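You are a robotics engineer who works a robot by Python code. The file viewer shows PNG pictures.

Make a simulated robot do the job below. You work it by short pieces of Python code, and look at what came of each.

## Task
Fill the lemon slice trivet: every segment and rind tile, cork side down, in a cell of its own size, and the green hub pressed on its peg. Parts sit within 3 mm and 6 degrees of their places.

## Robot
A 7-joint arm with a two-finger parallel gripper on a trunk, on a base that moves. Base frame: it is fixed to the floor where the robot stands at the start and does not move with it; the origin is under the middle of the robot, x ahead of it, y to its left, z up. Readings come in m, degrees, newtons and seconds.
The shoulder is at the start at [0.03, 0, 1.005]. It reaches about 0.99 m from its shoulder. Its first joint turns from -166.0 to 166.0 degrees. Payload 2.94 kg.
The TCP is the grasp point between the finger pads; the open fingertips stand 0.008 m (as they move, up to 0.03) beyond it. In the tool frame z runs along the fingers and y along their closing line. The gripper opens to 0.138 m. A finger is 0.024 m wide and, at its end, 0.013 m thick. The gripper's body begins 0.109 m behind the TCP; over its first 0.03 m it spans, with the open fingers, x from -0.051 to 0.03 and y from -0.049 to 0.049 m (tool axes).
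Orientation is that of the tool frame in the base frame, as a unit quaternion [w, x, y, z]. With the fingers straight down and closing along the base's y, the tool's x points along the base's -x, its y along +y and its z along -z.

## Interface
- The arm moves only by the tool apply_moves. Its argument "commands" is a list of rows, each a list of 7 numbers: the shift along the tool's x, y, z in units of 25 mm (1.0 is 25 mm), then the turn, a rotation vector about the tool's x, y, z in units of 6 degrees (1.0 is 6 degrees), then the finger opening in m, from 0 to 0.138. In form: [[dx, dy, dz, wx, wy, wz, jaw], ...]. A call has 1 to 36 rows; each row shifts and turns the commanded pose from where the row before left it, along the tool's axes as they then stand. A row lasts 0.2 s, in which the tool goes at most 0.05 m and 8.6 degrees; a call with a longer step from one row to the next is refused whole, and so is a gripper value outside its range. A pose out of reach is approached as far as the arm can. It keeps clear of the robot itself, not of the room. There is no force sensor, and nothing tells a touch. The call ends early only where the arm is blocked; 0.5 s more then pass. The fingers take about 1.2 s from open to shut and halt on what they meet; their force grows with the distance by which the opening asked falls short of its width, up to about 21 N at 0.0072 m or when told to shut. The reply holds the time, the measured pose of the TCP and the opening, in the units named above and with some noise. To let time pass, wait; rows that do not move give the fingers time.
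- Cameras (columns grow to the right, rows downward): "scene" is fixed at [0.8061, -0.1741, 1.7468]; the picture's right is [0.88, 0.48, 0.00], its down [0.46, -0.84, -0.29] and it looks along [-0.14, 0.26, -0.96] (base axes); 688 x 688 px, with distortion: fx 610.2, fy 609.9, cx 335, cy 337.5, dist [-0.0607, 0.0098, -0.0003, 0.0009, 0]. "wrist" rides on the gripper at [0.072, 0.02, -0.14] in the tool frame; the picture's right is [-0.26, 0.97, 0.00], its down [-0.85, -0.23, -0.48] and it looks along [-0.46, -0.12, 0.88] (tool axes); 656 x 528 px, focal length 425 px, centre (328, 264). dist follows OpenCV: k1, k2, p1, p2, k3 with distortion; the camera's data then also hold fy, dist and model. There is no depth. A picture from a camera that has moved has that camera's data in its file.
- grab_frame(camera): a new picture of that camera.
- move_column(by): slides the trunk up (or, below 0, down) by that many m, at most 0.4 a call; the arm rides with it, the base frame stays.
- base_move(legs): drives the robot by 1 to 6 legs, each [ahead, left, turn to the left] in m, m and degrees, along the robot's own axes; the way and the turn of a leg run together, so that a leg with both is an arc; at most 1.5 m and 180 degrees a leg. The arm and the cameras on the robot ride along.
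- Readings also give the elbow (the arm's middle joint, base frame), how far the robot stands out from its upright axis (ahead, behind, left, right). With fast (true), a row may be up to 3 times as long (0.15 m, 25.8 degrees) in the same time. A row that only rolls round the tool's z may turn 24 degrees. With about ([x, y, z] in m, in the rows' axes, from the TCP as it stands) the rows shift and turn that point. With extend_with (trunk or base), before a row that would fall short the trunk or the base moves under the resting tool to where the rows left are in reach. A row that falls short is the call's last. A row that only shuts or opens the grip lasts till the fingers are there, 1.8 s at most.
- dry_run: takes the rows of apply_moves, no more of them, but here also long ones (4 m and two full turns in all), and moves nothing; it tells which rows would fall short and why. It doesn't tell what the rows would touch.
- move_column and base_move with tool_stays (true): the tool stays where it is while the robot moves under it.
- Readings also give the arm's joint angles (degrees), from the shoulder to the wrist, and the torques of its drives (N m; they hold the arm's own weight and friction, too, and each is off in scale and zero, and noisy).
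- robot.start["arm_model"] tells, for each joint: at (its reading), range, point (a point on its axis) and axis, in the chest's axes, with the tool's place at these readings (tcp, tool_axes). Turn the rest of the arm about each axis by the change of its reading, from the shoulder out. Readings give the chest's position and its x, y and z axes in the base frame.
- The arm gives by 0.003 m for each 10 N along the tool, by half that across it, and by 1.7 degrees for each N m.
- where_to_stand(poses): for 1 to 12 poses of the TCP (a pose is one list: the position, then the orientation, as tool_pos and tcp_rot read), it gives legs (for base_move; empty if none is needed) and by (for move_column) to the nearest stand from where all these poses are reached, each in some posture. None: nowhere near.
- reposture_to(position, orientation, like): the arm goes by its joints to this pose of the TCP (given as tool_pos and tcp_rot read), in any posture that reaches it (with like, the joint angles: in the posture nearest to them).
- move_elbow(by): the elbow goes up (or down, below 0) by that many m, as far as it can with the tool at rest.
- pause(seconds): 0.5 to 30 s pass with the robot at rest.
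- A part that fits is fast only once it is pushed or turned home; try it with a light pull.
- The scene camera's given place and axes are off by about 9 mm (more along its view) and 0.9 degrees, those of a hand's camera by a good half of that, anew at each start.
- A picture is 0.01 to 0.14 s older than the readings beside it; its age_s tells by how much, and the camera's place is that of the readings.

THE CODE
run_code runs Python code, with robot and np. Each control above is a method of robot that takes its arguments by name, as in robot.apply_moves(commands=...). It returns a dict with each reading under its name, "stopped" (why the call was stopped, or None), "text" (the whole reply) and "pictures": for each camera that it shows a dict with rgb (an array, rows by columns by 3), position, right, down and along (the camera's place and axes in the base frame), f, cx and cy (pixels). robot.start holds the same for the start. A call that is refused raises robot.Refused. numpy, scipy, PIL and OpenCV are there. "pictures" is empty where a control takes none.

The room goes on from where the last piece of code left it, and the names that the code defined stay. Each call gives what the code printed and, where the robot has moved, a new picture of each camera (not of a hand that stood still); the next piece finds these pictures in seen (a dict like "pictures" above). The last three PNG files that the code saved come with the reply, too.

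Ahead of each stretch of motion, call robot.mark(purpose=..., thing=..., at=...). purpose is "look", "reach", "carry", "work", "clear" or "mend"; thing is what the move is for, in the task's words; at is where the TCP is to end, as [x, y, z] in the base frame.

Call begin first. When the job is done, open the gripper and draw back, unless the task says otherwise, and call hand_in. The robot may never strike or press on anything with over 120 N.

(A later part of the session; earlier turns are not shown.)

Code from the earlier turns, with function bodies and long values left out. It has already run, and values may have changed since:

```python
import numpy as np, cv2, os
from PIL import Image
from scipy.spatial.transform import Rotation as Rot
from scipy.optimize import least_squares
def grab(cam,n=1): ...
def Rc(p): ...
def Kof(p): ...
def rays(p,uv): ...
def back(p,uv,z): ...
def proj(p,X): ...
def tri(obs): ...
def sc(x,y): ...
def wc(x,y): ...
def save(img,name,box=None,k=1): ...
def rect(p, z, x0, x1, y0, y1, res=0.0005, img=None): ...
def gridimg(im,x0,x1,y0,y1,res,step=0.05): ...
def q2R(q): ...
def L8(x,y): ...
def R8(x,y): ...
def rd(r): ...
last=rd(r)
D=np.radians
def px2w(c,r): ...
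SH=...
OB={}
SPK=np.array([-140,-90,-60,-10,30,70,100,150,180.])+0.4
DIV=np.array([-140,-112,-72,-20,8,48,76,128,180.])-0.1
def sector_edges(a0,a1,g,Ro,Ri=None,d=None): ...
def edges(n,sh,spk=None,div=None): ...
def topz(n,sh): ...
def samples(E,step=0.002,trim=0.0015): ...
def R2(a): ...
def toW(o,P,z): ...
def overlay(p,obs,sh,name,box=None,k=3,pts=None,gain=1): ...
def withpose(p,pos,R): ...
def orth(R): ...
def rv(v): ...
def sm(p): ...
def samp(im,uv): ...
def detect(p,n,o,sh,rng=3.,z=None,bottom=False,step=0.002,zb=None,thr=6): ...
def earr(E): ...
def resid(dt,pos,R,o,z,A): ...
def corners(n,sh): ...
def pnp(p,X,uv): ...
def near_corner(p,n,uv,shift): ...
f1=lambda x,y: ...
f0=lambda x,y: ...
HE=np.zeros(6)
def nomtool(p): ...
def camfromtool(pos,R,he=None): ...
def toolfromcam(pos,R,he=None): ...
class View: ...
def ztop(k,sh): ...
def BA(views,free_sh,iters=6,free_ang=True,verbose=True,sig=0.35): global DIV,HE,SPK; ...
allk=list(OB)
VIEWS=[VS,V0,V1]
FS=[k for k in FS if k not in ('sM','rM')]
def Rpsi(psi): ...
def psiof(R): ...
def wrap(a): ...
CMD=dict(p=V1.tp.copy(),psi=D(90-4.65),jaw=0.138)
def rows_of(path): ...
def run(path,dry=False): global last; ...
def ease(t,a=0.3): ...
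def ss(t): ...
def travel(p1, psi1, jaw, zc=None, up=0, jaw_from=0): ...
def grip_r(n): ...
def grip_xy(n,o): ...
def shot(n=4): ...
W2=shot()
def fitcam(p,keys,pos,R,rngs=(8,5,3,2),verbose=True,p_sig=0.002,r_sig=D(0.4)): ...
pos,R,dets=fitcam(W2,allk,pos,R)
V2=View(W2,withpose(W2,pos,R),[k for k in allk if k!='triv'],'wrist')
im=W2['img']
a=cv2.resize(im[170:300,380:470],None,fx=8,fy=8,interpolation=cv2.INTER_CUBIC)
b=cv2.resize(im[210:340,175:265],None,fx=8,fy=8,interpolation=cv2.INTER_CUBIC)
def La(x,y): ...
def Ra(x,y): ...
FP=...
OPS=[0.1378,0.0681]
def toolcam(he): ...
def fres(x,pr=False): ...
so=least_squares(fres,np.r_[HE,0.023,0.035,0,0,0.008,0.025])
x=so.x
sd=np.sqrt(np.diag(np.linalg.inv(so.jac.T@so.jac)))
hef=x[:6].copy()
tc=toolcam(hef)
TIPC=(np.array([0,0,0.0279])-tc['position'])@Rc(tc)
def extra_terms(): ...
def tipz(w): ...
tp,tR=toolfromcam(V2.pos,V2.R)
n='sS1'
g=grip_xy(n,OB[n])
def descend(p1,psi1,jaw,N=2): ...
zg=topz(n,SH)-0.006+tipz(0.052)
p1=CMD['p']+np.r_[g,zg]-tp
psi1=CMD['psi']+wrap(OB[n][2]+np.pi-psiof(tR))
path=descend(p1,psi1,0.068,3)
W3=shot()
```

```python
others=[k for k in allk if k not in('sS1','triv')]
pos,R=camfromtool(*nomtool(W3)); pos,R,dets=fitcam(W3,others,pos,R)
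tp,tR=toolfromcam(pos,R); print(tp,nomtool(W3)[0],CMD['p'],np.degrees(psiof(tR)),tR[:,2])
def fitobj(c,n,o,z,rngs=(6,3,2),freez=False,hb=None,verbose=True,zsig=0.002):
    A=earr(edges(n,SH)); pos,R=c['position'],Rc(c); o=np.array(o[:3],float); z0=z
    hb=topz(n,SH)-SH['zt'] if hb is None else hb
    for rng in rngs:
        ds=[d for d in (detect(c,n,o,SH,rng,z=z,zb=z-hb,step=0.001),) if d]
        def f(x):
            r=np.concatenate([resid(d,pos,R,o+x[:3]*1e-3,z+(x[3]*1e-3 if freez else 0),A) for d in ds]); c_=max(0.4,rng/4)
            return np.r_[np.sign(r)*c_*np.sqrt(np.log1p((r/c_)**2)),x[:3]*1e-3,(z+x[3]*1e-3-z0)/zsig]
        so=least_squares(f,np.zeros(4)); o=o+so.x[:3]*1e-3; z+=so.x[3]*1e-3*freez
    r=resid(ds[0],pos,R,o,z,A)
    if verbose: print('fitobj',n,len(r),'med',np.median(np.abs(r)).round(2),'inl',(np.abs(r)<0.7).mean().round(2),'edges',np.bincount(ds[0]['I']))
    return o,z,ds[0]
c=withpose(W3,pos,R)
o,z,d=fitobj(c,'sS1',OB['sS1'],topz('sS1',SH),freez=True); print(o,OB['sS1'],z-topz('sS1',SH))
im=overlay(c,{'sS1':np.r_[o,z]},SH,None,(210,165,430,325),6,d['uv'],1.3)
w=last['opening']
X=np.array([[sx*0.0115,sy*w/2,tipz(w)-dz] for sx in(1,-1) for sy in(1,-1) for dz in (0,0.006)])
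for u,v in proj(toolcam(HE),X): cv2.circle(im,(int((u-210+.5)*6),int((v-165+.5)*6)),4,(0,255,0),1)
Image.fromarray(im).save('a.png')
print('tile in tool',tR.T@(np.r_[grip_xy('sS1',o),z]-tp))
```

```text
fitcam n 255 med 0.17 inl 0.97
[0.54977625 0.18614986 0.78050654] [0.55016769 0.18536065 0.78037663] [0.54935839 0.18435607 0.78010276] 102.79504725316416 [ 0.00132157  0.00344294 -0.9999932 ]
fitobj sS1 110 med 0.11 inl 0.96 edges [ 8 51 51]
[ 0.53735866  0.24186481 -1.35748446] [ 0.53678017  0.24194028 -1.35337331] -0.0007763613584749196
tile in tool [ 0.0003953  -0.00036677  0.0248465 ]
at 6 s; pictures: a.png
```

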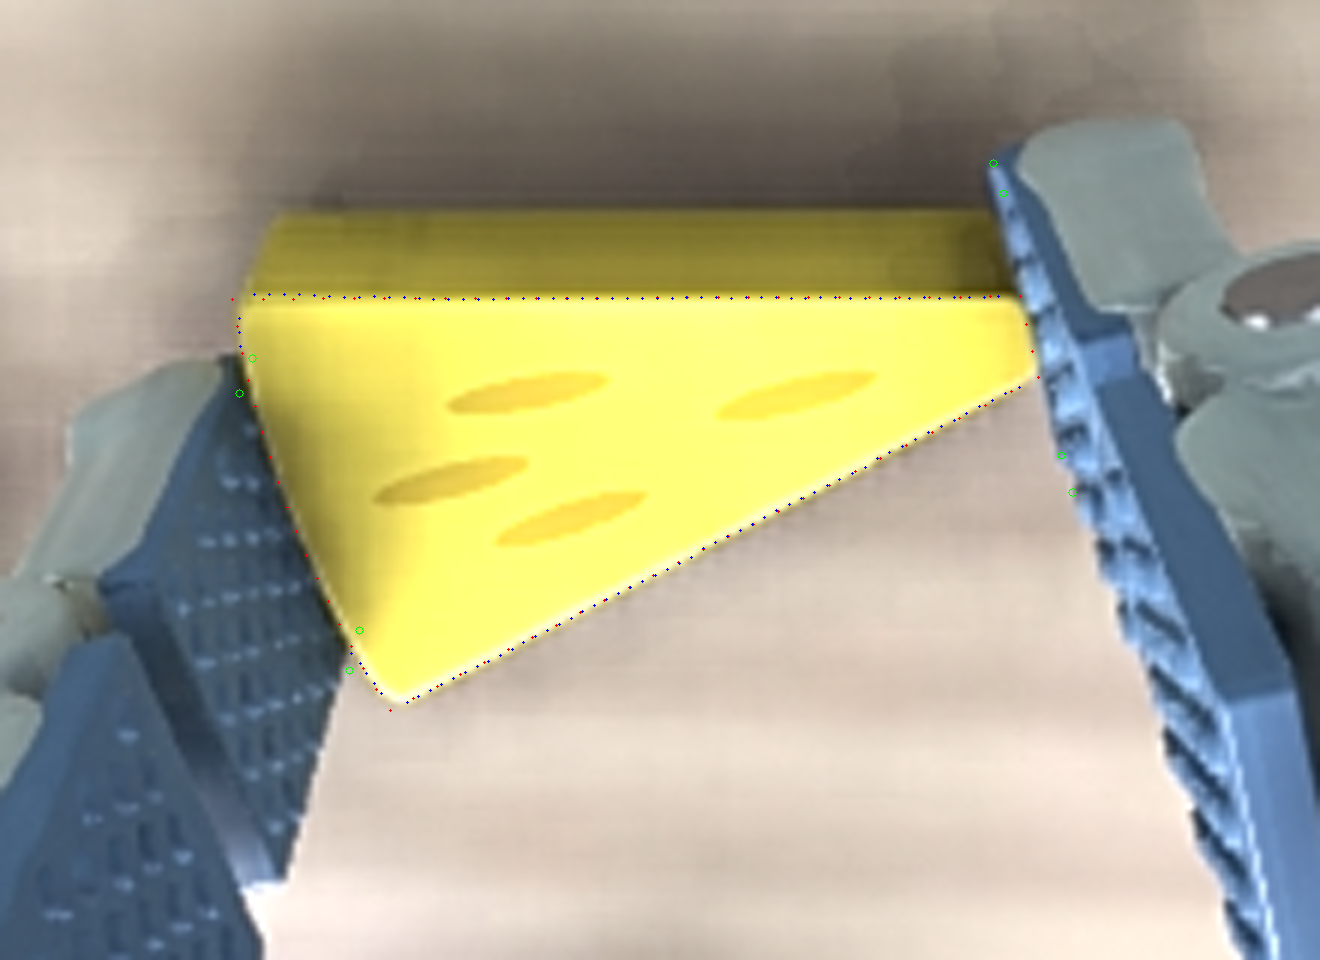

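```python
def cells():
    C={}
    for pre,A in(('s',SPK),('r',DIV)):
        for i in range(9):
            a0,a1=A[i],A[(i+1)%9]+(360 if i==8 else 0); w=a1-a0
            C[pre+('S' if w<34 else 'M' if w<45 else 'L')+'%+d'%(10*round((a0+a1)/20))]=D((a0+a1)/2)+OB['triv'][2]
    return C
print({k:round(float(np.degrees(v)),1) for k,v in cells().items()})
def goal(n,cell):
    if n=='hub': return OB['triv'].copy()
    a=cells()[cell]; assert cell[:2]==n[:2]
    dl=((SH['cRo']+SH['cd'])-(SH['sRo']+SH['sd']))/2 if n[0]=='s' else ((SH['kRo']+SH['kRi'])-(SH['rRo']+SH['rRi']))/2
    return np.array([*(OB['triv'][:2]+dl*np.array([np.cos(a),np.sin(a)])),a])
o,z,d=fitobj(c,'sS1',OB['sS1'],topz('sS1',SH))
def sethold(n,o,z,tp,tR):
    psi=psiof(tR); return dict(n=n,rel=R2(-psi)@(o[:2]-tp[:2]),dth=o[2]-psi,dz=tp[2]-z,th=o[2])
HOLD=sethold('sS1',o,z,tp,tR); print(HOLD)
def toolfor(og,turn=None):
    psi=og[2]-HOLD['dth']; psi=CMD['psi']+wrap(psi-CMD['psi'])
    if turn is not None: psi+=turn*2*np.pi
    return og[:2]-R2(psi)@HOLD['rel'],psi
V3=View(W3,c,others,'wrist'); V3.detect(2); VIEWS.append(V3)
og=goal('sS1','sS+170'); xy,psi=toolfor(og)
zl=SH['zt']+SH['ht']; zh=zl+0.008+SH['hs']+HOLD['dz']
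path=travel([*xy,zh],psi,0.048,zc=CMD['p'][2]+0.055,up=2)
print(len(path),np.degrees(psi),run(path,True)); print(np.array([np.r_[a,np.degrees(b)] for a,b,_ in path]).round(3))
robot.mark(purpose='carry',thing='small segment tile',at=[*xy,zh-0.016])
run(path); W4=shot()
```

```text
{'sL-110': -114.1, 'sS-70': -74.1, 'sL-30': -34.1, 'sM+10': 10.9, 'sM+50': 50.9, 'sS+90': 86.0, 'sL+130': 126.0, 'sS+170': 166.0, 'sM+200': 201.0, 'rS-130': -126.1, 'rM-90': -92.0, 'rL-50': -46.0, 'rS-10': -6.0, 'rM+30': 27.9, 'rS+60': 62.0, 'rL+100': 102.0, 'rL+150': 154.0, 'rM+200': 199.9}
fitobj sS1 111 med 0.16 inl 0.97 edges [ 9 51 51]
{'n': 'sS1', 'rel': array([5.71376388e-02, 7.72152025e-05]), 'dth': np.float64(-3.1523407196418765), 'dz': np.float64(0.024071900535408197), 'th': np.float64(-1.3582286903310086)}
22 -13.413091678311211 every row is in reach
[[ 5.49000e-01  1.84000e-01  7.89000e-01  1.02471e+02]
 [ 5.49000e-01  1.84000e-01  8.08000e-01  1.02471e+02]
 [ 5.51000e-01  1.83000e-01  8.27000e-01  1.01781e+02]
 [ 5.58000e-01  1.80000e-01  8.35000e-01  9.97120e+01]
 [ 5.68000e-01  1.75000e-01  8.35000e-01  9.62630e+01]
 [ 5.82000e-01  1.68000e-01  8.35000e-01  9.14340e+01]
 [ 6.01000e-01  1.59000e-01  8.35000e-01  8.52260e+01]
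 [ 6.23000e-01  1.48000e-01  8.35000e-01  7.76390e+01]
 [ 6.48000e-01  1.36000e-01  8.35000e-01  6.93610e+01]
 [ 6.73000e-01  1.24000e-01  8.35000e-01  6.10840e+01]
 [ 6.97000e-01  1.12000e-01  8.35000e-01  5.28060e+01]
 [ 7.22000e-01  1.00000e-01  8.35000e-01  4.45290e+01]
 [ 7.47000e-01  8.80000e-02  8.35000e-01  3.62520e+01]
 [ 7.71000e-01  7.60000e-02  8.35000e-01  2.79740e+01]
 [ 7.96000e-01  6.40000e-02  8.35000e-01  1.96970e+01]
 [ 8.21000e-01  5.20000e-02  8.35000e-01  1.14190e+01]
 [ 8.43000e-01  4.10000e-02  8.35000e-01  3.83200e+00]
 [ 8.62000e-01  3.20000e-02  8.35000e-01 -2.37700e+00]
 [ 8.76000e-01  2.50000e-02  8.31000e-01 -7.20500e+00]
 [ 8.86000e-01  1.90000e-02  8.21000e-01 -1.06540e+01]
 [ 8.92000e-01  1.60000e-02  8.11000e-01 -1.27230e+01]
 [ 8.95000e-01  1.50000e-02  8.06000e-01 -1.34130e+01]]
t 10.8 rows 22 err mm [-1.6 -0.2  0.5] deg [ 0.11  0.23 -0.07] open 0.0539 q [-3.9, 55.3, -20.0, 60.2, 17.7, 67.4, 83.9] stopped None
at 11 s; pictures: scene, wrist
```

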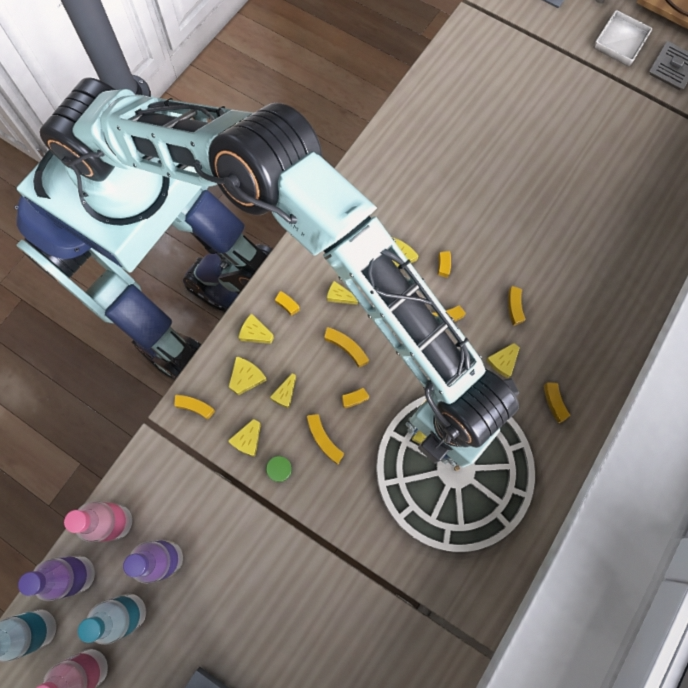

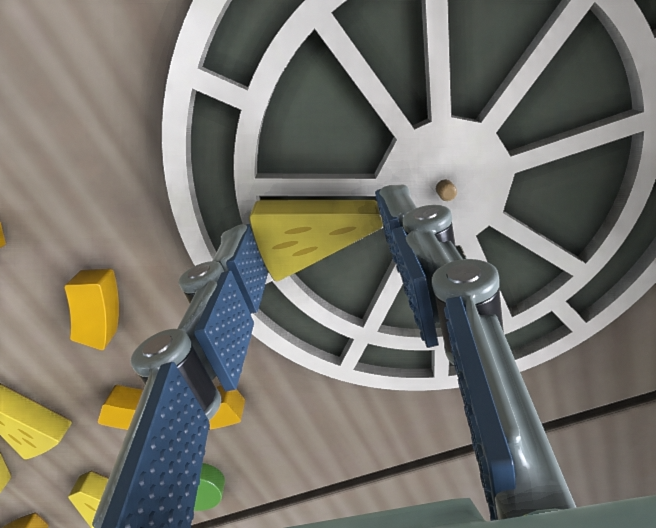

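```python
def outline(n,step=0.004):
    if n=='hub':
        a=np.linspace(0,2*np.pi,40,endpoint=False); return SH['hR']*np.c_[np.cos(a),np.sin(a)]
    E=edges(n,SH); a=np.linspace(E[0][3],E[0][4],14); P=E[0][1]*np.c_[np.cos(a),np.sin(a)]
    if n[0]=='s': return np.vstack([P,E[3][4],E[3][3]])
    a=np.linspace(E[1][4],E[1][3],14); return np.vstack([P,E[1][1]*np.c_[np.cos(a),np.sin(a)]])
def prism(m,c,n,o,z1,z0):
    P=outline(n); X1,X0=toW(o,P,z1),toW(o,P,z0)
    if ((X1-c['position'])@c['along']).min()<0.03: return
    a,b=proj(c,X1),proj(c,X0); f=lambda q:cv2.fillPoly(m,[np.round(q).astype(np.int32)],1)
    f(a);f(b)
    for i in range(len(a)): f(np.array([a[i-1],a[i],b[i],b[i-1]]))
def fingermask(w):
    m=np.zeros((528,656),np.uint8); c=toolcam(HE); zt_=tipz(w)
    for sy in(1,-1):
        for (xa,y0,y1,z0,z1) in((0.0125,0,0.015,0,0.034),(0.016,0,0.024,0.03,0.075)):
            X=[[sx*xa,sy*(w/2+y),zt_-z] for sx in(1,-1) for y in(y0,y1) for z in(z0,z1)]
            cv2.fillPoly(m,[cv2.convexHull(np.round(proj(c,X)).astype(np.int32))],1)
        X=[[sx*0.016,sy*(w/2+y),zt_-0.07] for sx in(1,-1) for y in(0,0.026)]+[[sx*0.016,sy*y,-0.10] for sx in(1,-1) for y in(0.012,0.042)]
        cv2.fillPoly(m,[cv2.convexHull(np.round(proj(c,X)).astype(np.int32))],1)
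    cv2.fillPoly(m,[np.array([[260,528],[470,492],[490,512],[656,490],[656,528]])],1)
    return m
PLACED={}
def setmask(p,c,held=None):
    m=fingermask(p['rd']['opening'])
    if held: prism(m,c,*held)
    p['mask']=cv2.dilate(m,np.ones((7,7),np.uint8)).astype(np.float32)
    mt=m.copy()
    for k in PLACED: prism(mt,c,k.split('@')[0],OB[k],ztop(k,SH),SH['zt']+SH['ht'])
    p['mask_t']=cv2.dilate(mt,np.ones((7,7),np.uint8)).astype(np.float32)
_detect=detect
def detect(p,n,*a,**k):
    if n=='triv' and 'mask_t' in p: p=dict(p,mask=p['mask_t'])
    return _detect(p,n,*a,**k)
def heldpose(tp,tR):
    psi=psiof(tR); q=tp+tR@(Rpsi(0).T@np.r_[HOLD['rel'],-HOLD['dz']]); gq=tp+tR@np.array([0,0,HOLD['dz']])
    return np.array([q[0],q[1],psi+HOLD['dth']]),gq[2]
LOOSE=[k for k in allk if k not in('sS1','triv')]
tp,tR=nomtool(W4); pos,R=camfromtool(tp,tR); oh,zh_=heldpose(tp,tR)
setmask(W4,withpose(W4,pos,R),('sS1',oh,zh_,zh_-SH['hs']))
pos,R,dets=fitcam(W4,LOOSE+['triv'],pos,R)
print(toolfromcam(pos,R)[0]-tp)
V4=View(W4,withpose(W4,pos,R),LOOSE+['triv'],'wrist'); V4.detect(2); VIEWS.append(V4)
BA(VIEWS,FS,5); V4.detect(2); BA(VIEWS,FS,4)
for v in VIEWS[1:]: print((toolfromcam(v.pos,v.R)[0]-v.tp).round(4))
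print(SPK.round(1),DIV.round(1),OB['triv'])
im=overlay(V4.cam(),{k:OB[k] for k in V4.obs},SH,None,None,2,np.vstack([d['uv'] for d in V4.dets]))
mk=cv2.resize(W4['mask'],None,fx=2,fy=2)>0.5; im[mk]=im[mk]*0.7+np.array([60,0,60]); Image.fromarray(im).save('a.png')
save(W4['img'],'b.png',(330,100,530,260),6)
```

```text
fitcam n 959 med 0.41 inl 0.68
[1.39812719e-03 1.75018005e-03 2.52648229e-05]
med res px [0.1, 0.12, 0.14, 0.16, 0.23, 0.17] [2015, 1396, 2029, 801, 396, 752]
HE mm/deg [1.   2.5  2.13] [-0.3  -0.51  0.31] sd [0.36 0.38 0.31] [0.07 0.07 0.1 ]
{'sRo': 84.26, 'sd': 30.59, 'sg': 4.88, 'sS': 14.95, 'sL': 25.02, 'rRi': 95.86, 'rRo': 114.91, 'rg': 5.17, 'rS': 14.01, 'rL': 26.15, 'hR': 19.53, 'cRo': 85.53, 'cd': 30.11, 'cg': 4.17, 'kRi': 94.93, 'kRo': 115.4, 'kg': 4.26, 'tR': 125.78, 'zt': 740.78, 'hs': 15.91, 'hr': 15.94, 'hh': 10.7, 'ht': 18.01}
med res px [0.11, 0.12, 0.14, 0.16, 0.23, 0.17] [2015, 1396, 2029, 801, 396, 767]
HE mm/deg [1.   2.5  2.13] [-0.3  -0.51  0.31] sd [0.36 0.38 0.31] [0.07 0.07 0.1 ]
{'sRo': 84.26, 'sd': 30.59, 'sg': 4.88, 'sS': 14.95, 'sL': 25.02, 'rRi': 95.86, 'rRo': 114.91, 'rg': 5.17, 'rS': 14.01, 'rL': 26.16, 'hR': 19.53, 'cRo': 85.52, 'cd': 30.11, 'cg': 4.17, 'kRi': 94.93, 'kRo': 115.41, 'kg': 4.25, 'tR': 125.77, 'zt': 740.79, 'hs': 15.91, 'hr': 15.94, 'hh': 10.7, 'ht': 18.01}
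[ 0.0005 -0.0001 -0.0006]
[-0.0002 -0.0007  0.0001]
[-0.0002 -0.0003  0.0001]
[-0.0005  0.0005  0.0001]
[0.0004 0.0005 0.0003]
[-139.2  -89.2  -59.2   -9.1   30.9   70.8  100.8  150.9  180.8] [-140.2 -112.2  -72.1  -20.1    7.8   47.8   75.8  127.8  179.8] [9.49386892e-01 1.04209074e-03 4.57842629e-11]
at 11 s; pictures: a.png, b.png
```

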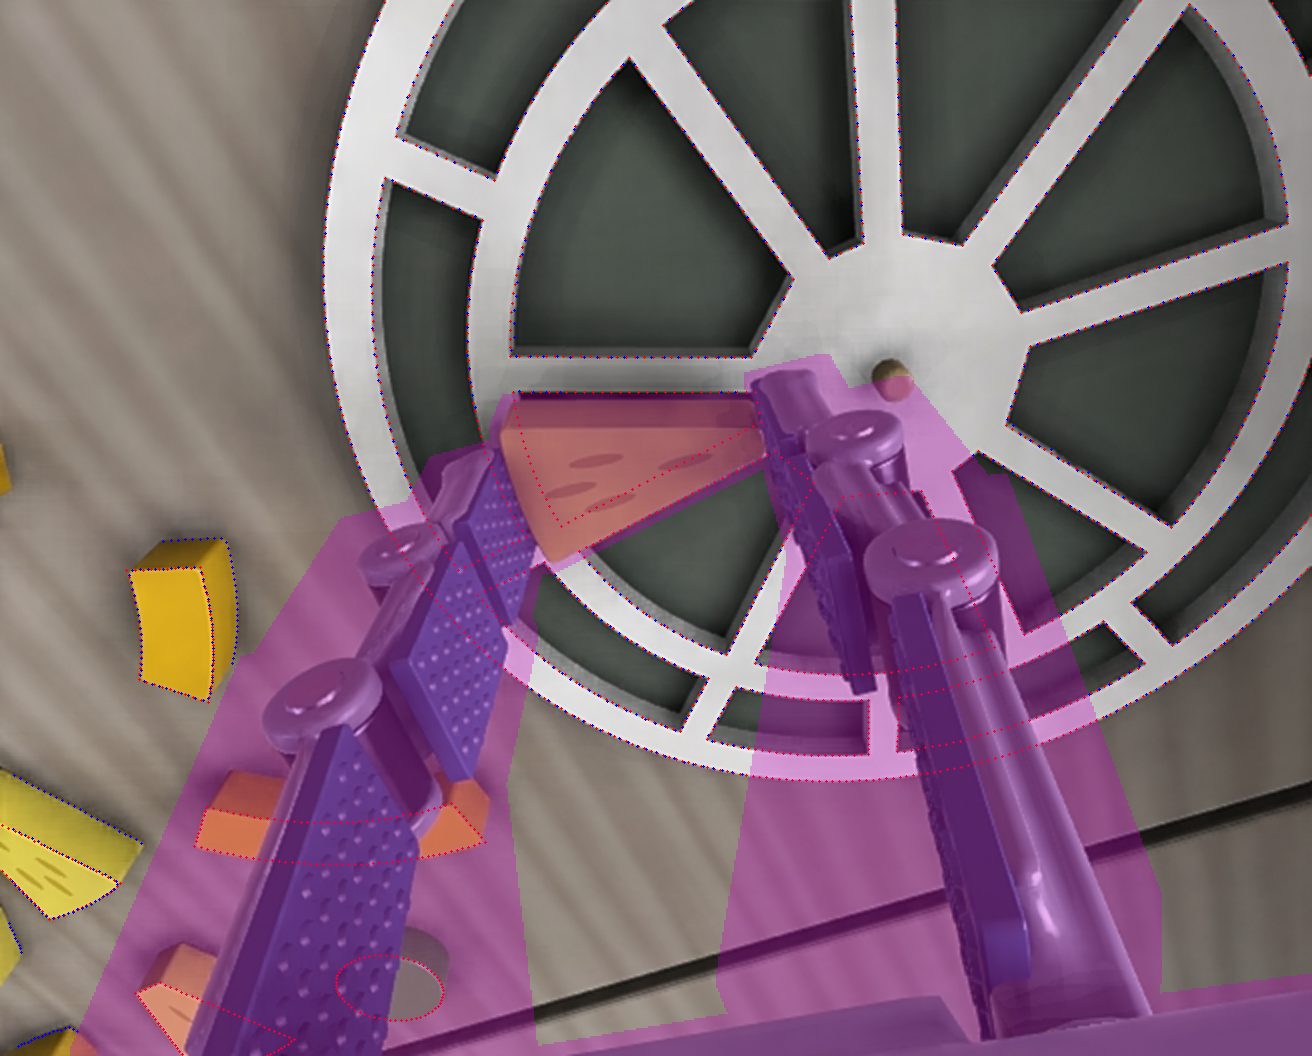

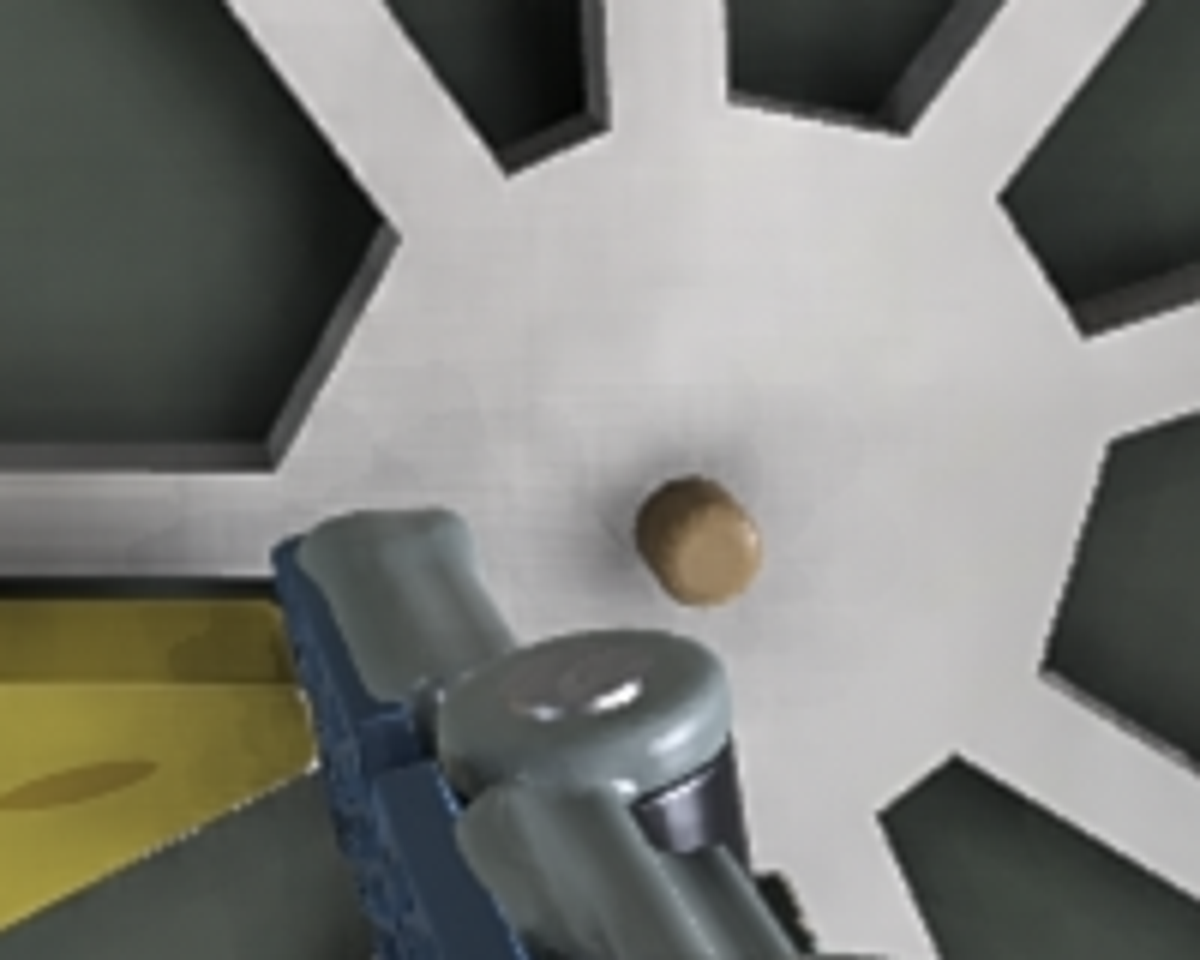

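```python
SH.update(bw=0.3,bs=0.2,btw=0.3,bts=0.2)
class EL(list): pass
_edges=edges
def edges(n,sh,spk=None,div=None):
    E=EL(_edges(n,sh,spk,div)); E.n=n; E.b=(sh['btw'],sh['bts']) if n=='triv' else (sh['bw'],sh['bs']); return E
def earr(E):
    A=np.zeros((len(E),7))
    for i,e in enumerate(E):
        A[i,:5]=(1,e[1],e[2],0,0) if e[0]=='A' else (0,0,e[2],e[1][0],e[1][1]); A[i,5:]=np.array(E.b)*(-1 if E.n=='triv' and i>0 else 1)
    return A
_resid=resid
def resid(dt,pos,R,o,z,A):
    r=_resid(dt,pos,R,o,z,A)
    return r if dt['bottom'] else r-A[dt['I'],6 if pos[2]>1.5 else 5]*SH.get('bscale',1)
for k in('bw','bs','btw','bts'): SH[k]*=1e-3
SH['bscale']=1e3
FS=FS+['bw','bs','btw','bts']
BA(VIEWS,FS,8)
def nomask(c): return {k:v for k,v in c.items() if k not in('mask','mask_t')}
c=V4.cam(); tp,tR=toolfromcam(V4.pos,V4.R)
tp3,tR3=toolfromcam(V3.pos,V3.R); o3,z3,_=fitobj(V3.cam(),'sS1',OB['sS1'],topz('sS1',SH)); HOLD=sethold('sS1',o3,z3,tp3,tR3); print(HOLD)
oh,zh_=heldpose(tp,tR); o,z,d=fitobj(nomask(c),'sS1',oh,zh_)
og=goal('sS1','sS+170')
print('pred',grip_xy('sS1',oh),np.degrees(oh[2]),'meas',grip_xy('sS1',o),np.degrees(o[2]),'goal',grip_xy('sS1',og),np.degrees(og[2]),'bottom above lattice',z-SH['hs']-SH['zt']-SH['ht'],tR[:,2])
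im=np.clip(W4['img']*1.8,0,255).astype(np.uint8)[60:340,400:656]; im=cv2.resize(im,None,fx=5,fy=5,interpolation=cv2.INTER_CUBIC)
P,N,I=samples(edges('triv',SH),0.006,0)
for hf,col in ((0.010,(255,0,0)),):
    X=toW(OB['triv'],P[I>0],SH['zt']+hf)
    for u,v in proj(c,X): cv2.circle(im,(int((u-400+.5)*5),int((v-60+.5)*5)),1,col,-1)
a=np.linspace(0,6.283,24)
for hh,rr,col in((0,0.0045,(0,255,0)),(0.007,0.0035,(0,0,255))):
    for u,v in proj(c,toW(OB['triv'],rr*np.c_[np.cos(a),np.sin(a)],SH['zt']+SH['ht']+hh)): cv2.circle(im,(int((u-400+.5)*5),int((v-60+.5)*5)),1,col,-1)
Image.fromarray(im).save('a.png')
overlay(c,{'sS1':np.r_[o,z]},SH,'b.png',(210,165,430,325),6,d['uv'],1.3);
```

```text
med res px [0.07, 0.11, 0.12, 0.15, 0.19, 0.1] [2015, 1396, 2029, 801, 396, 767]
HE mm/deg [1.02 2.55 2.15] [-0.29 -0.52  0.31] sd [0.36 0.38 0.31] [0.07 0.07 0.1 ]
{'sRo': 84.15, 'sd': 30.7, 'sg': 5.0, 'sS': 14.96, 'sL': 25.0, 'rRi': 96.22, 'rRo': 114.98, 'rg': 5.46, 'rS': 14.07, 'rL': 26.16, 'hR': 19.29, 'cRo': 85.72, 'cd': 29.95, 'cg': 4.01, 'kRi': 94.73, 'kRo': 115.66, 'kg': 4.02, 'tR': 125.56, 'zt': 740.62, 'hs': 16.06, 'hr': 16.12, 'hh': 10.96, 'ht': 18.25, 'bw': 0.15, 'bs': 0.15, 'btw': 0.25, 'bts': 0.28}
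fitobj sS1 110 med 0.13 inl 0.97 edges [ 8 51 51]
{'n': 'sS1', 'rel': array([0.05729283, 0.00029976]), 'dth': np.float64(-3.1520105375614946), 'dz': np.float64(0.02383141387209442), 'th': np.float64(-1.3597037735455753)}
fitobj sS1 94 med 0.09 inl 1.0 edges [ 6 51 37]
pred [0.893659  0.0167846] -193.9794441452714 meas [0.89399787 0.01693827] -193.85070390638572 goal [0.8933973  0.01516449] 165.83595963535103 bottom above lattice 0.007707371910638614 [-3.59431431e-03  1.24515944e-04 -9.99993533e-01]
at 11 s; pictures: a.png, b.png
```

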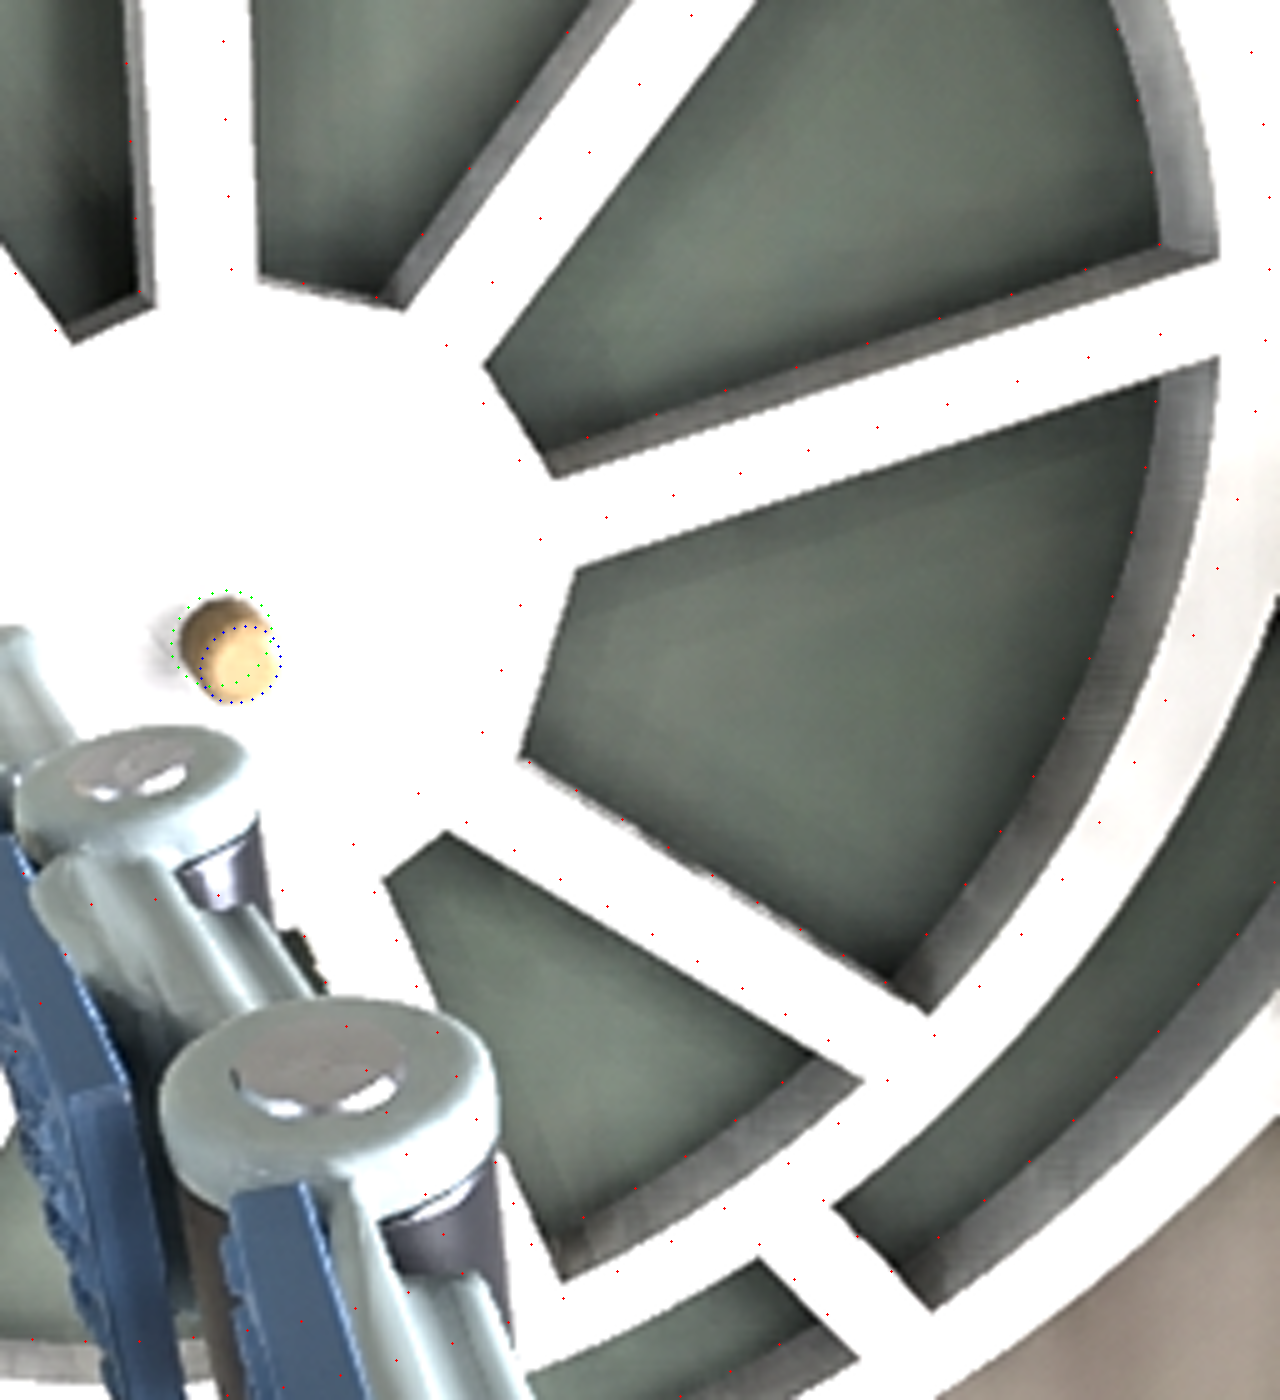

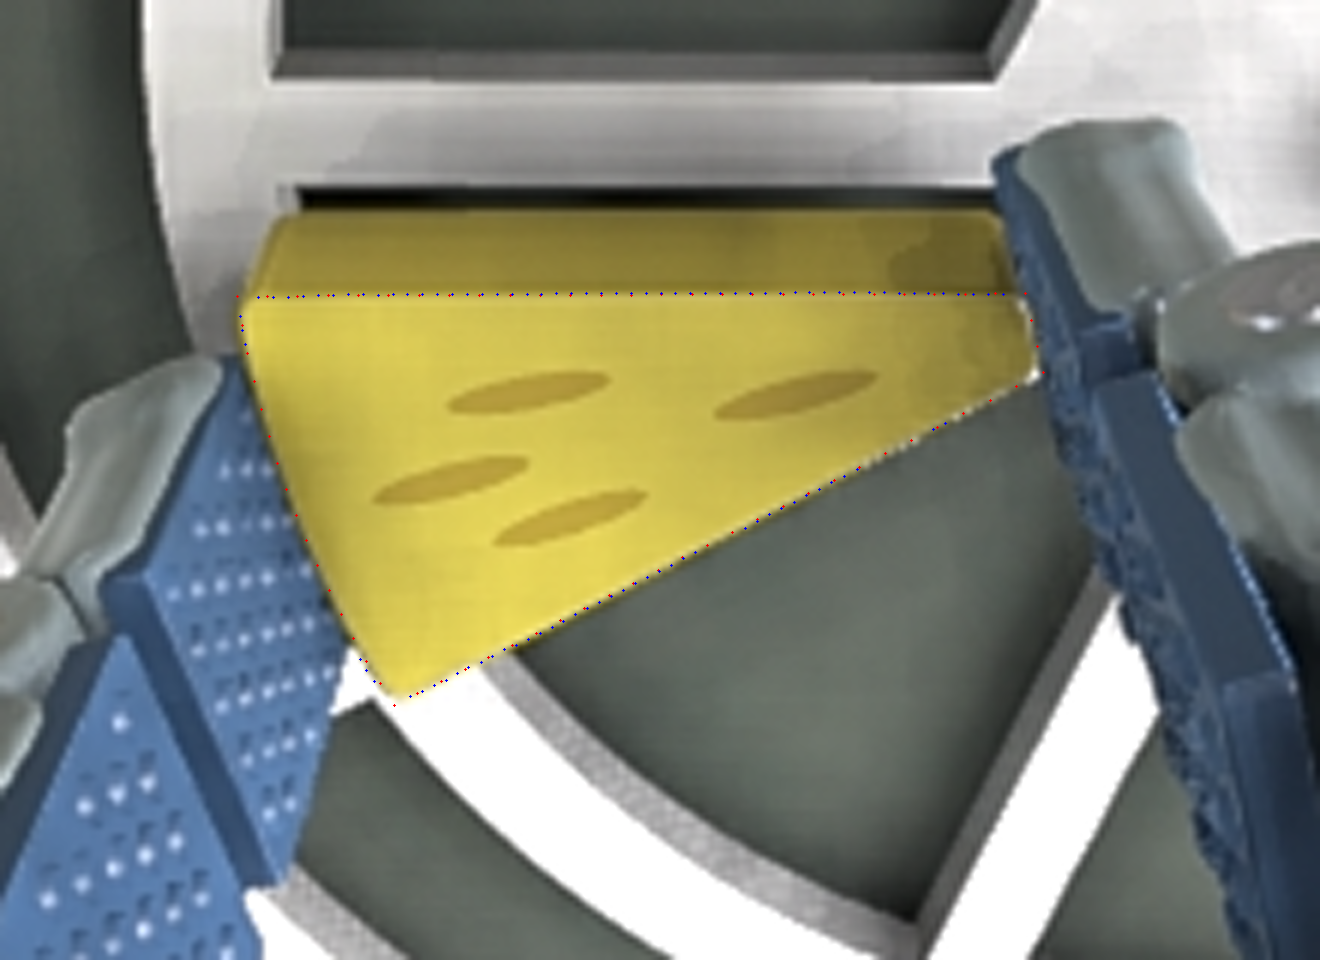

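```python
SH['hf']=0.0102
def measure_held(cell,keep=False,show=True):
    global MEAS
    n=HOLD['n']; p=shot(); tp,tR=nomtool(p); pos,R=camfromtool(tp,tR); oh,zh_=heldpose(tp,tR); h=topz(n,SH)-SH['zt']
    setmask(p,withpose(p,pos,R),(n,oh,zh_,zh_-h))
    keys=LOOSE+['triv']+list(PLACED)
    pos,R,dets=fitcam(p,keys,pos,R,rngs=(6,4,2.5,2)); c=withpose(p,pos,R); tp2,tR=toolfromcam(pos,R)
    oh,z=heldpose(tp2,tR); o,z,d=fitobj(nomask(c),n,oh,z,rngs=(5,3,2))
    og=goal(n,cell); dxy=grip_xy(n,og)-grip_xy(n,o); da=0 if n=='hub' else wrap(og[2]-o[2]); gap=z-h-SH['zt']-SH['ht']
    print('vis-read',((tp2-tp)*1e3).round(1),'vis-cmd',((tp2-CMD['p'])*1e3).round(1),'tilt',np.degrees(tR[:2,2]).round(2),'slip',((grip_xy(n,o)-grip_xy(n,oh))*1e3).round(2),np.degrees(wrap(o[2]-oh[2])).round(2))
    print('TO GO mm',(dxy*1e3).round(2),'deg',np.degrees(da).round(2),'bottom over rim mm',round(gap*1e3,2))
    MEAS=dict(p=p,c=c,o=o,z=z,dxy=dxy,da=da,gap=gap,tp=tp2,tR=tR,dets=dets,cell=cell)
    if keep:
        v=View(p,c,[k for k in keys if '@' not in k],'wrist'); v.detect(2); VIEWS.append(v)
    if show:
        im=overlay(c,{n:np.r_[o[:3],z],'triv':OB['triv']},SH,'m.png',(170,110,490,370),3,np.vstack([d['uv']]+[e['uv'] for e in dets]),1.2)
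    return MEAS
def corr(M,gap_to):
    return CMD['p']+np.r_[M['dxy'],gap_to-M['gap']],CMD['psi']+M['da']
M=measure_held('sS+170',show=False)
p1,psi1=corr(M,0.002); run(descend(p1,psi1,CMD['jaw'],2))
M=measure_held('sS+170')
```

```text
fitcam n 967 med 0.08 inl 0.99
fitobj sS1 94 med 0.09 inl 1.0 edges [ 6 51 37]
vis-read [0.5 0.5 0.3] vis-cmd [-0.8  0.4  0.1] tilt [-0.22  0.  ] slip [0.35 0.15] 0.13
TO GO mm [-0.62 -1.78] deg -0.31 bottom over rim mm 7.71
t 11.7 rows 2 err mm [-0.2 -0.6 -0.1] deg [ 0.02  0.16 -0.17] open 0.0539 q [-3.8, 55.5, -20.0, 60.6, 17.9, 66.8, 84.1] stopped None
fitcam n 929 med 0.09 inl 0.98
fitobj sS1 103 med 0.07 inl 1.0 edges [ 7 51 45]
vis-read [-0.6  0.6  0.5] vis-cmd [-1.   1.1  0.3] tilt [-0.17 -0.02] slip [0.18 0.27] 0.18
TO GO mm [ 0.34 -0.77] deg 0.14 bottom over rim mm 2.26
at 12 s; pictures: scene, wrist, m.png
```

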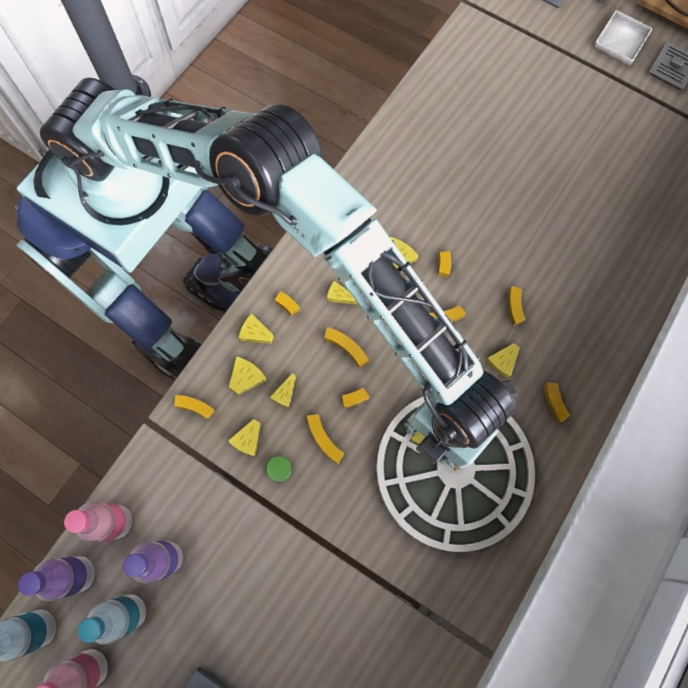

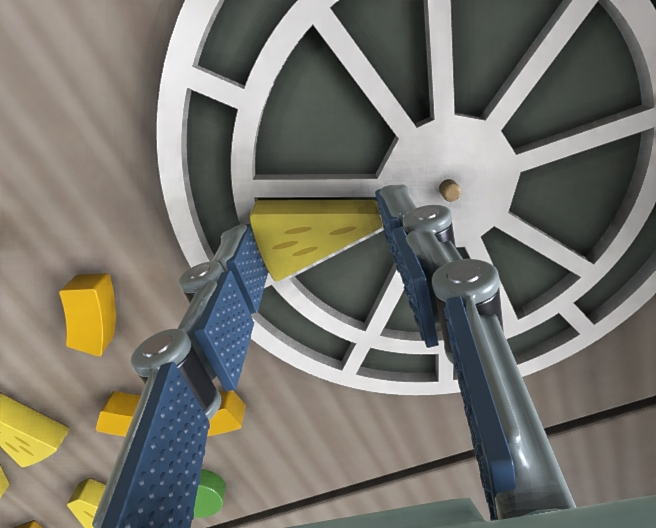

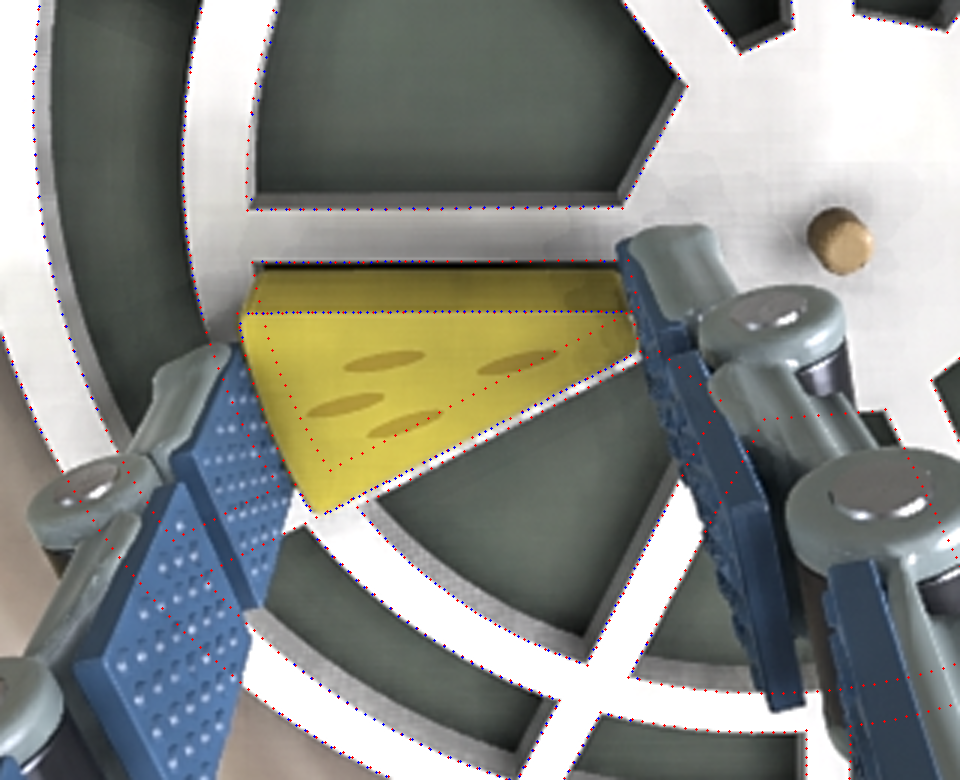

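```python
def insert_path(M,gap_to):
    p1,psi1=corr(M,gap_to); z0=CMD['p'][2]; zr=z0-M['gap']; j=CMD['jaw']
    zs=[z0-0.5*max(0,M['gap']-0.001),zr-0.001,(zr-0.001+p1[2])/2,p1[2]] if gap_to<-0.005 else [z0-0.5*max(0,M['gap']-0.001),zr-0.0005,p1[2]]
    return [(np.r_[p1[:2],z],psi1,j) for z in zs]
run(insert_path(M,-0.0076)); M=measure_held('sS+170')
```

```text
t 12.8 rows 4 err mm [-1.2  0.2  2.5] deg [ 0.09  0.07 -0.31] open 0.0539 q [-3.7, 56.1, -19.8, 61.0, 18.1, 65.7, 83.9] stopped None
fitcam n 887 med 0.08 inl 0.99
fitobj sS1 108 med 0.06 inl 0.99 edges [ 6 51 51]
vis-read [-0.1  1.3 -0.9] vis-cmd [-1.5  1.6  1.6] tilt [-0.12 -0.02] slip [0.2  0.29] 0.12
TO GO mm [ 0.38 -0.54] deg 0.15 bottom over rim mm -6.28
at 13 s; pictures: scene, wrist, m.png
```

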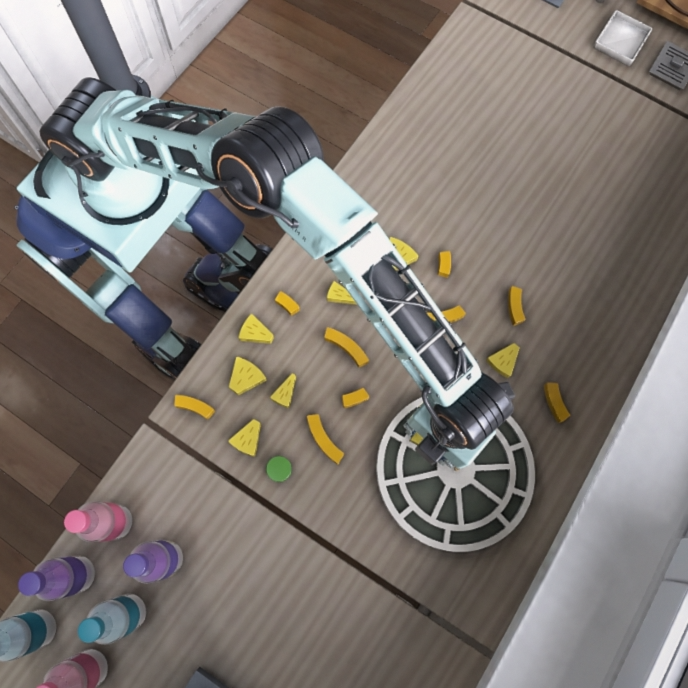

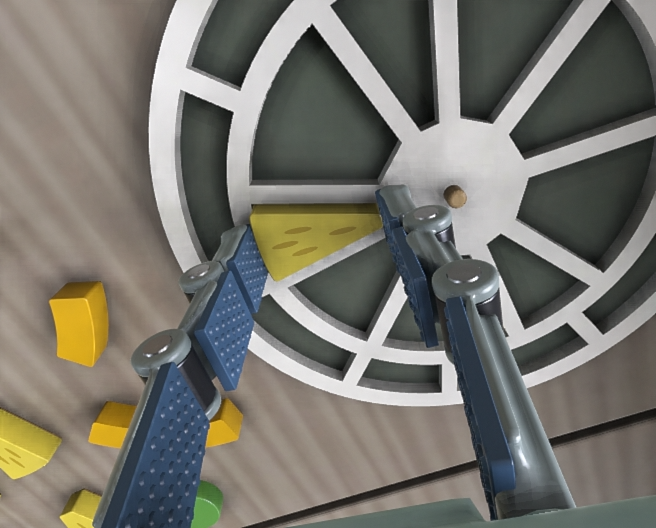

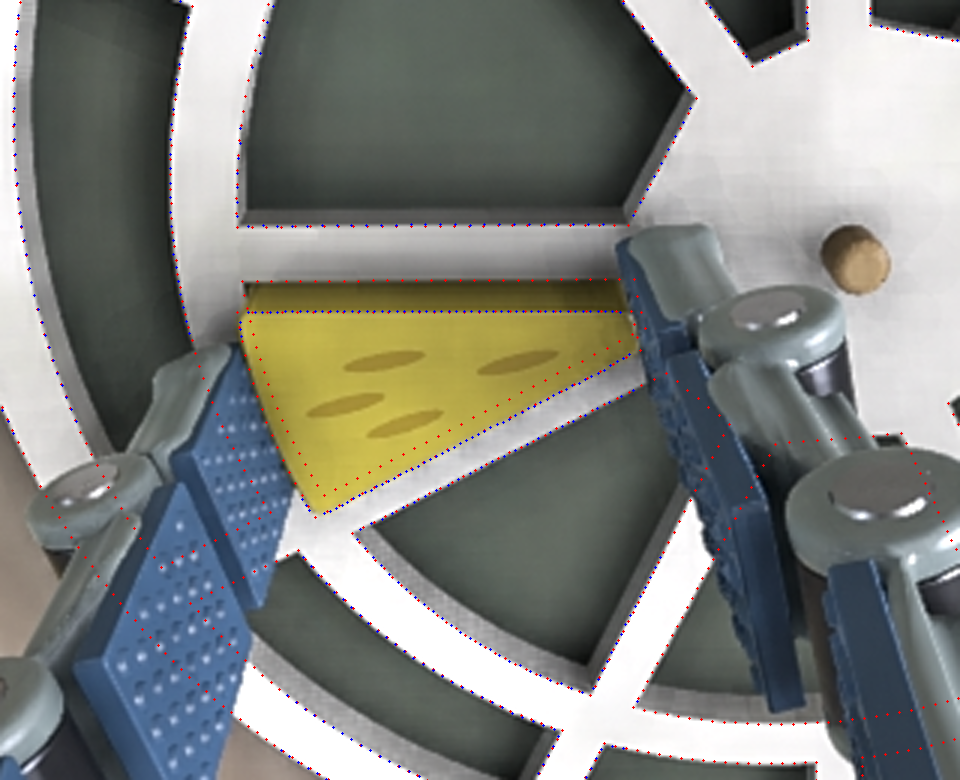

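```python
from matplotlib.path import Path as MPath
```

```text
Traceback (most recent call last):
  File "code23", line 2, in <module>
    from matplotlib.path import Path as MPath
ModuleNotFoundError: No module named 'matplotlib'
at 13 s; pictures: none, as the robot has not moved
```

```python
def travel(p1,psi1,jaw,zc,up=1,down=1,jaw_from=2,start=None,acc=0.22):
    st=CMD if start is None else start
    p0,psi0,j0=st['p'],st['psi'],st['jaw']; p1=np.array(p1,float)
    for N in range(up+down+4,36):
        k=np.arange(1,N+1); s_=ease((k-up)/(N-up-down),acc)
        xy=p0[:2]+s_[:,None]*(p1-p0)[:2]; ps=psi0+s_*(psi1-psi0)
        z=p0[2]+(zc-p0[2])*ss(k/(up+2.))+(p1[2]-zc)*ss((k-(N-down-2))/(down+2.))
        Pp=np.c_[xy,z]
        if np.linalg.norm(np.diff(np.vstack([p0,Pp]),axis=0),axis=1).max()<0.048 and np.abs(np.diff(np.r_[psi0,ps])).max()<D(8.55): break
    else: raise RuntimeError('too long')
    return [(Pp[i],ps[i],jaw if i>=jaw_from else j0) for i in range(N)]
def densepoly(P,step=0.001):
    return np.vstack([np.linspace(P[i-1],P[i],max(2,int(np.linalg.norm(P[i]-P[i-1])/step)+1)) for i in range(len(P))])
def finger_clear(xy,psi,w,keys,th=0.013):
    out={}
    for k in keys:
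        Q=(toW(OB[k],densepoly(outline(k.split('@')[0])),0)[:,:2]-xy)@R2(psi)
        a=np.abs(np.abs(Q[:,0])-(w/2+th/2))-th/2; b=np.abs(Q[:,1])-0.012
        out[k]=(np.hypot(np.maximum(a,0),np.maximum(b,0))+np.minimum(np.maximum(a,b),0)).min()
    k=min(out,key=out.get); return k,round(out[k]*1e3,1)
def width(n): return 2*SH['hR'] if n=='hub' else (SH['sRo']-SH['sd'] if n[0]=='s' else SH['rRo']-np.sqrt(SH['rRi']**2-0.011**2))
for n in LOOSE: print(n,grip_xy(n,OB[n]).round(3),np.degrees(OB[n][2]).round(0),finger_clear(grip_xy(n,OB[n]),OB[n][2],width(n)+0.013,[k for k in LOOSE if k!=n]))
```

```text
sL1 [0.584 0.29 ] -61.0 ('sS2', np.float64(63.6))
sL2 [0.7   0.285] 81.0 ('rS1', np.float64(44.2))
sL3 [ 0.578 -0.034] 83.0 ('sM1', np.float64(20.3))
sM1 [0.557 0.045] -176.0 ('rS2', np.float64(41.2))
sM2 [ 0.634 -0.112] -90.0 ('sS3', np.float64(23.1))
sM3 [0.946 0.21 ] -102.0 ('rM2', np.float64(16.9))
sS2 [0.653 0.174] -173.0 ('rS2', np.float64(40.0))
sS3 [ 0.649 -0.016] -88.0 ('sM2', np.float64(22.7))
rL1 [0.816 0.217] -53.0 ('rS1', np.float64(49.9))
rL2 [0.701 0.1  ] 79.0 ('sS2', np.float64(46.4))
rL3 [ 0.741 -0.06 ] -118.0 ('rS3', np.float64(32.0))
rM1 [ 0.531 -0.112] 99.0 ('sL3', np.float64(35.6))
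rM2 [0.921 0.303] -151.0 ('sM3', np.float64(57.9))
rM3 [1.05 0.18] -136.0 ('sM3', np.float64(57.5))
rS1 [0.78  0.314] 24.0 ('sL2', np.float64(18.4))
rS2 [0.575 0.115] 78.0 ('sM1', np.float64(27.2))
rS3 [0.755 0.025] -40.0 ('rL2', np.float64(23.4))
hub [ 0.703 -0.134] -0.0 ('sM2', np.float64(5.5))
at 13 s; pictures: none, as the robot has not moved
```

```python
OFF=np.zeros(3)   # seen minus commanded position, usual value
def release(wopen=None):
    global HOLD
    n=HOLD['n']; k=n+'@in'; OB[k]=goal(n,MEAS['cell']); PLACED[k]=MEAS['cell']
    robot.mark(purpose='clear',thing=NAME(n),at=[float(x) for x in CMD['p']+[0,0,0.012]])
    w=width(n)+0.006 if wopen is None else wopen
    p=CMD['p'].copy(); run([(p,CMD['psi'],w)]); HOLD=None
def NAME(n): return 'green hub' if n=='hub' else {'S':'small','M':'medium','L':'large'}[n[1]]+(' segment tile' if n[0]=='s' else ' rind tile')
def reach(n,psi_deg,depth=0.006):
    o=OB[n]; psi=D(psi_deg) if n=='hub' else D(psi_deg)+(wrap(2*(o[2]-D(psi_deg)))/2)
    g=grip_xy(n,o); zg=topz(n,SH)-depth+tipz(width(n)); p1=np.r_[g,zg]-OFF
    path=travel(p1,psi,width(n)+0.013,zc=max(CMD['p'][2]+0.028,zg+0.04),up=1,down=2)
    t=run(path,True); print(len(path),t)
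    if 'every row' not in t: raise RuntimeError(t)
    robot.mark(purpose='reach',thing=NAME(n),at=[float(x) for x in p1]); run(path)
    return look_pick(n)
def look_pick(n,show=True):
    global PICK
    p=shot(); tp,tR=nomtool(p); pos,R=camfromtool(tp,tR); setmask(p,withpose(p,pos,R))
    pos,R,dets=fitcam(p,LOOSE+['triv']+list(PLACED),pos,R,rngs=(6,4,2.5,2)); c=withpose(p,pos,R); tp2,tR=toolfromcam(pos,R)
    o,z,d=fitobj(nomask(c),n,OB[n],topz(n,SH),rngs=(3,2))
    e=R2(-psiof(tR))@(grip_xy(n,o)-tp2[:2]); depth=z-(tp2[2]-tipz(width(n)))
    print('vis-read',((tp2-tp)*1e3).round(1),'vis-cmd',((tp2-CMD['p'])*1e3).round(1),'tilt',np.degrees(tR[:2,2]).round(2))
    print('tile off along/across mm',(e*1e3).round(1),'yaw',np.degrees(wrap(2*(o[2]-psiof(tR)))/2).round(2),'grip depth mm',round(depth*1e3,2))
    PICK=dict(p=p,c=c,o=o,z=z,tp=tp2,tR=tR,e=e,depth=depth,n=n)
    if show: overlay(c,{k:OB[k] for k in LOOSE},SH,'m.png',(170,110,490,370),3,np.vstack([d['uv']]+[e['uv'] for e in dets]),1.0)
    return PICK
release()
reach('sM1',4);
```

```text
t 13.4 rows 1 err mm [-0.6  1.2 -0.2] deg [0.  0.  0.2] open 0.0593 q [-3.8, 56.1, -19.7, 61.3, 18.0, 65.3, 83.5] stopped None
13 every row is in reach
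t 16.3 rows 13 err mm [-0.6 -0.3  0.2] deg [0.07 0.25 0.17] open 0.0666 q [-7.3, 14.5, -20.6, 138.8, 10.7, 28.3, 59.1] stopped None
fitcam n 343 med 0.14 inl 0.96
fitobj sM1 157 med 0.15 inl 0.94 edges [46 51 51  9]
vis-read [1.1 0.1 1.1] vis-cmd [0.5 0.  1.1] tilt [-0.32 -0.02]
tile off along/across mm [-0.5  0.1] yaw -0.05 grip depth mm 4.94
at 16 s; pictures: scene, wrist, m.png
```

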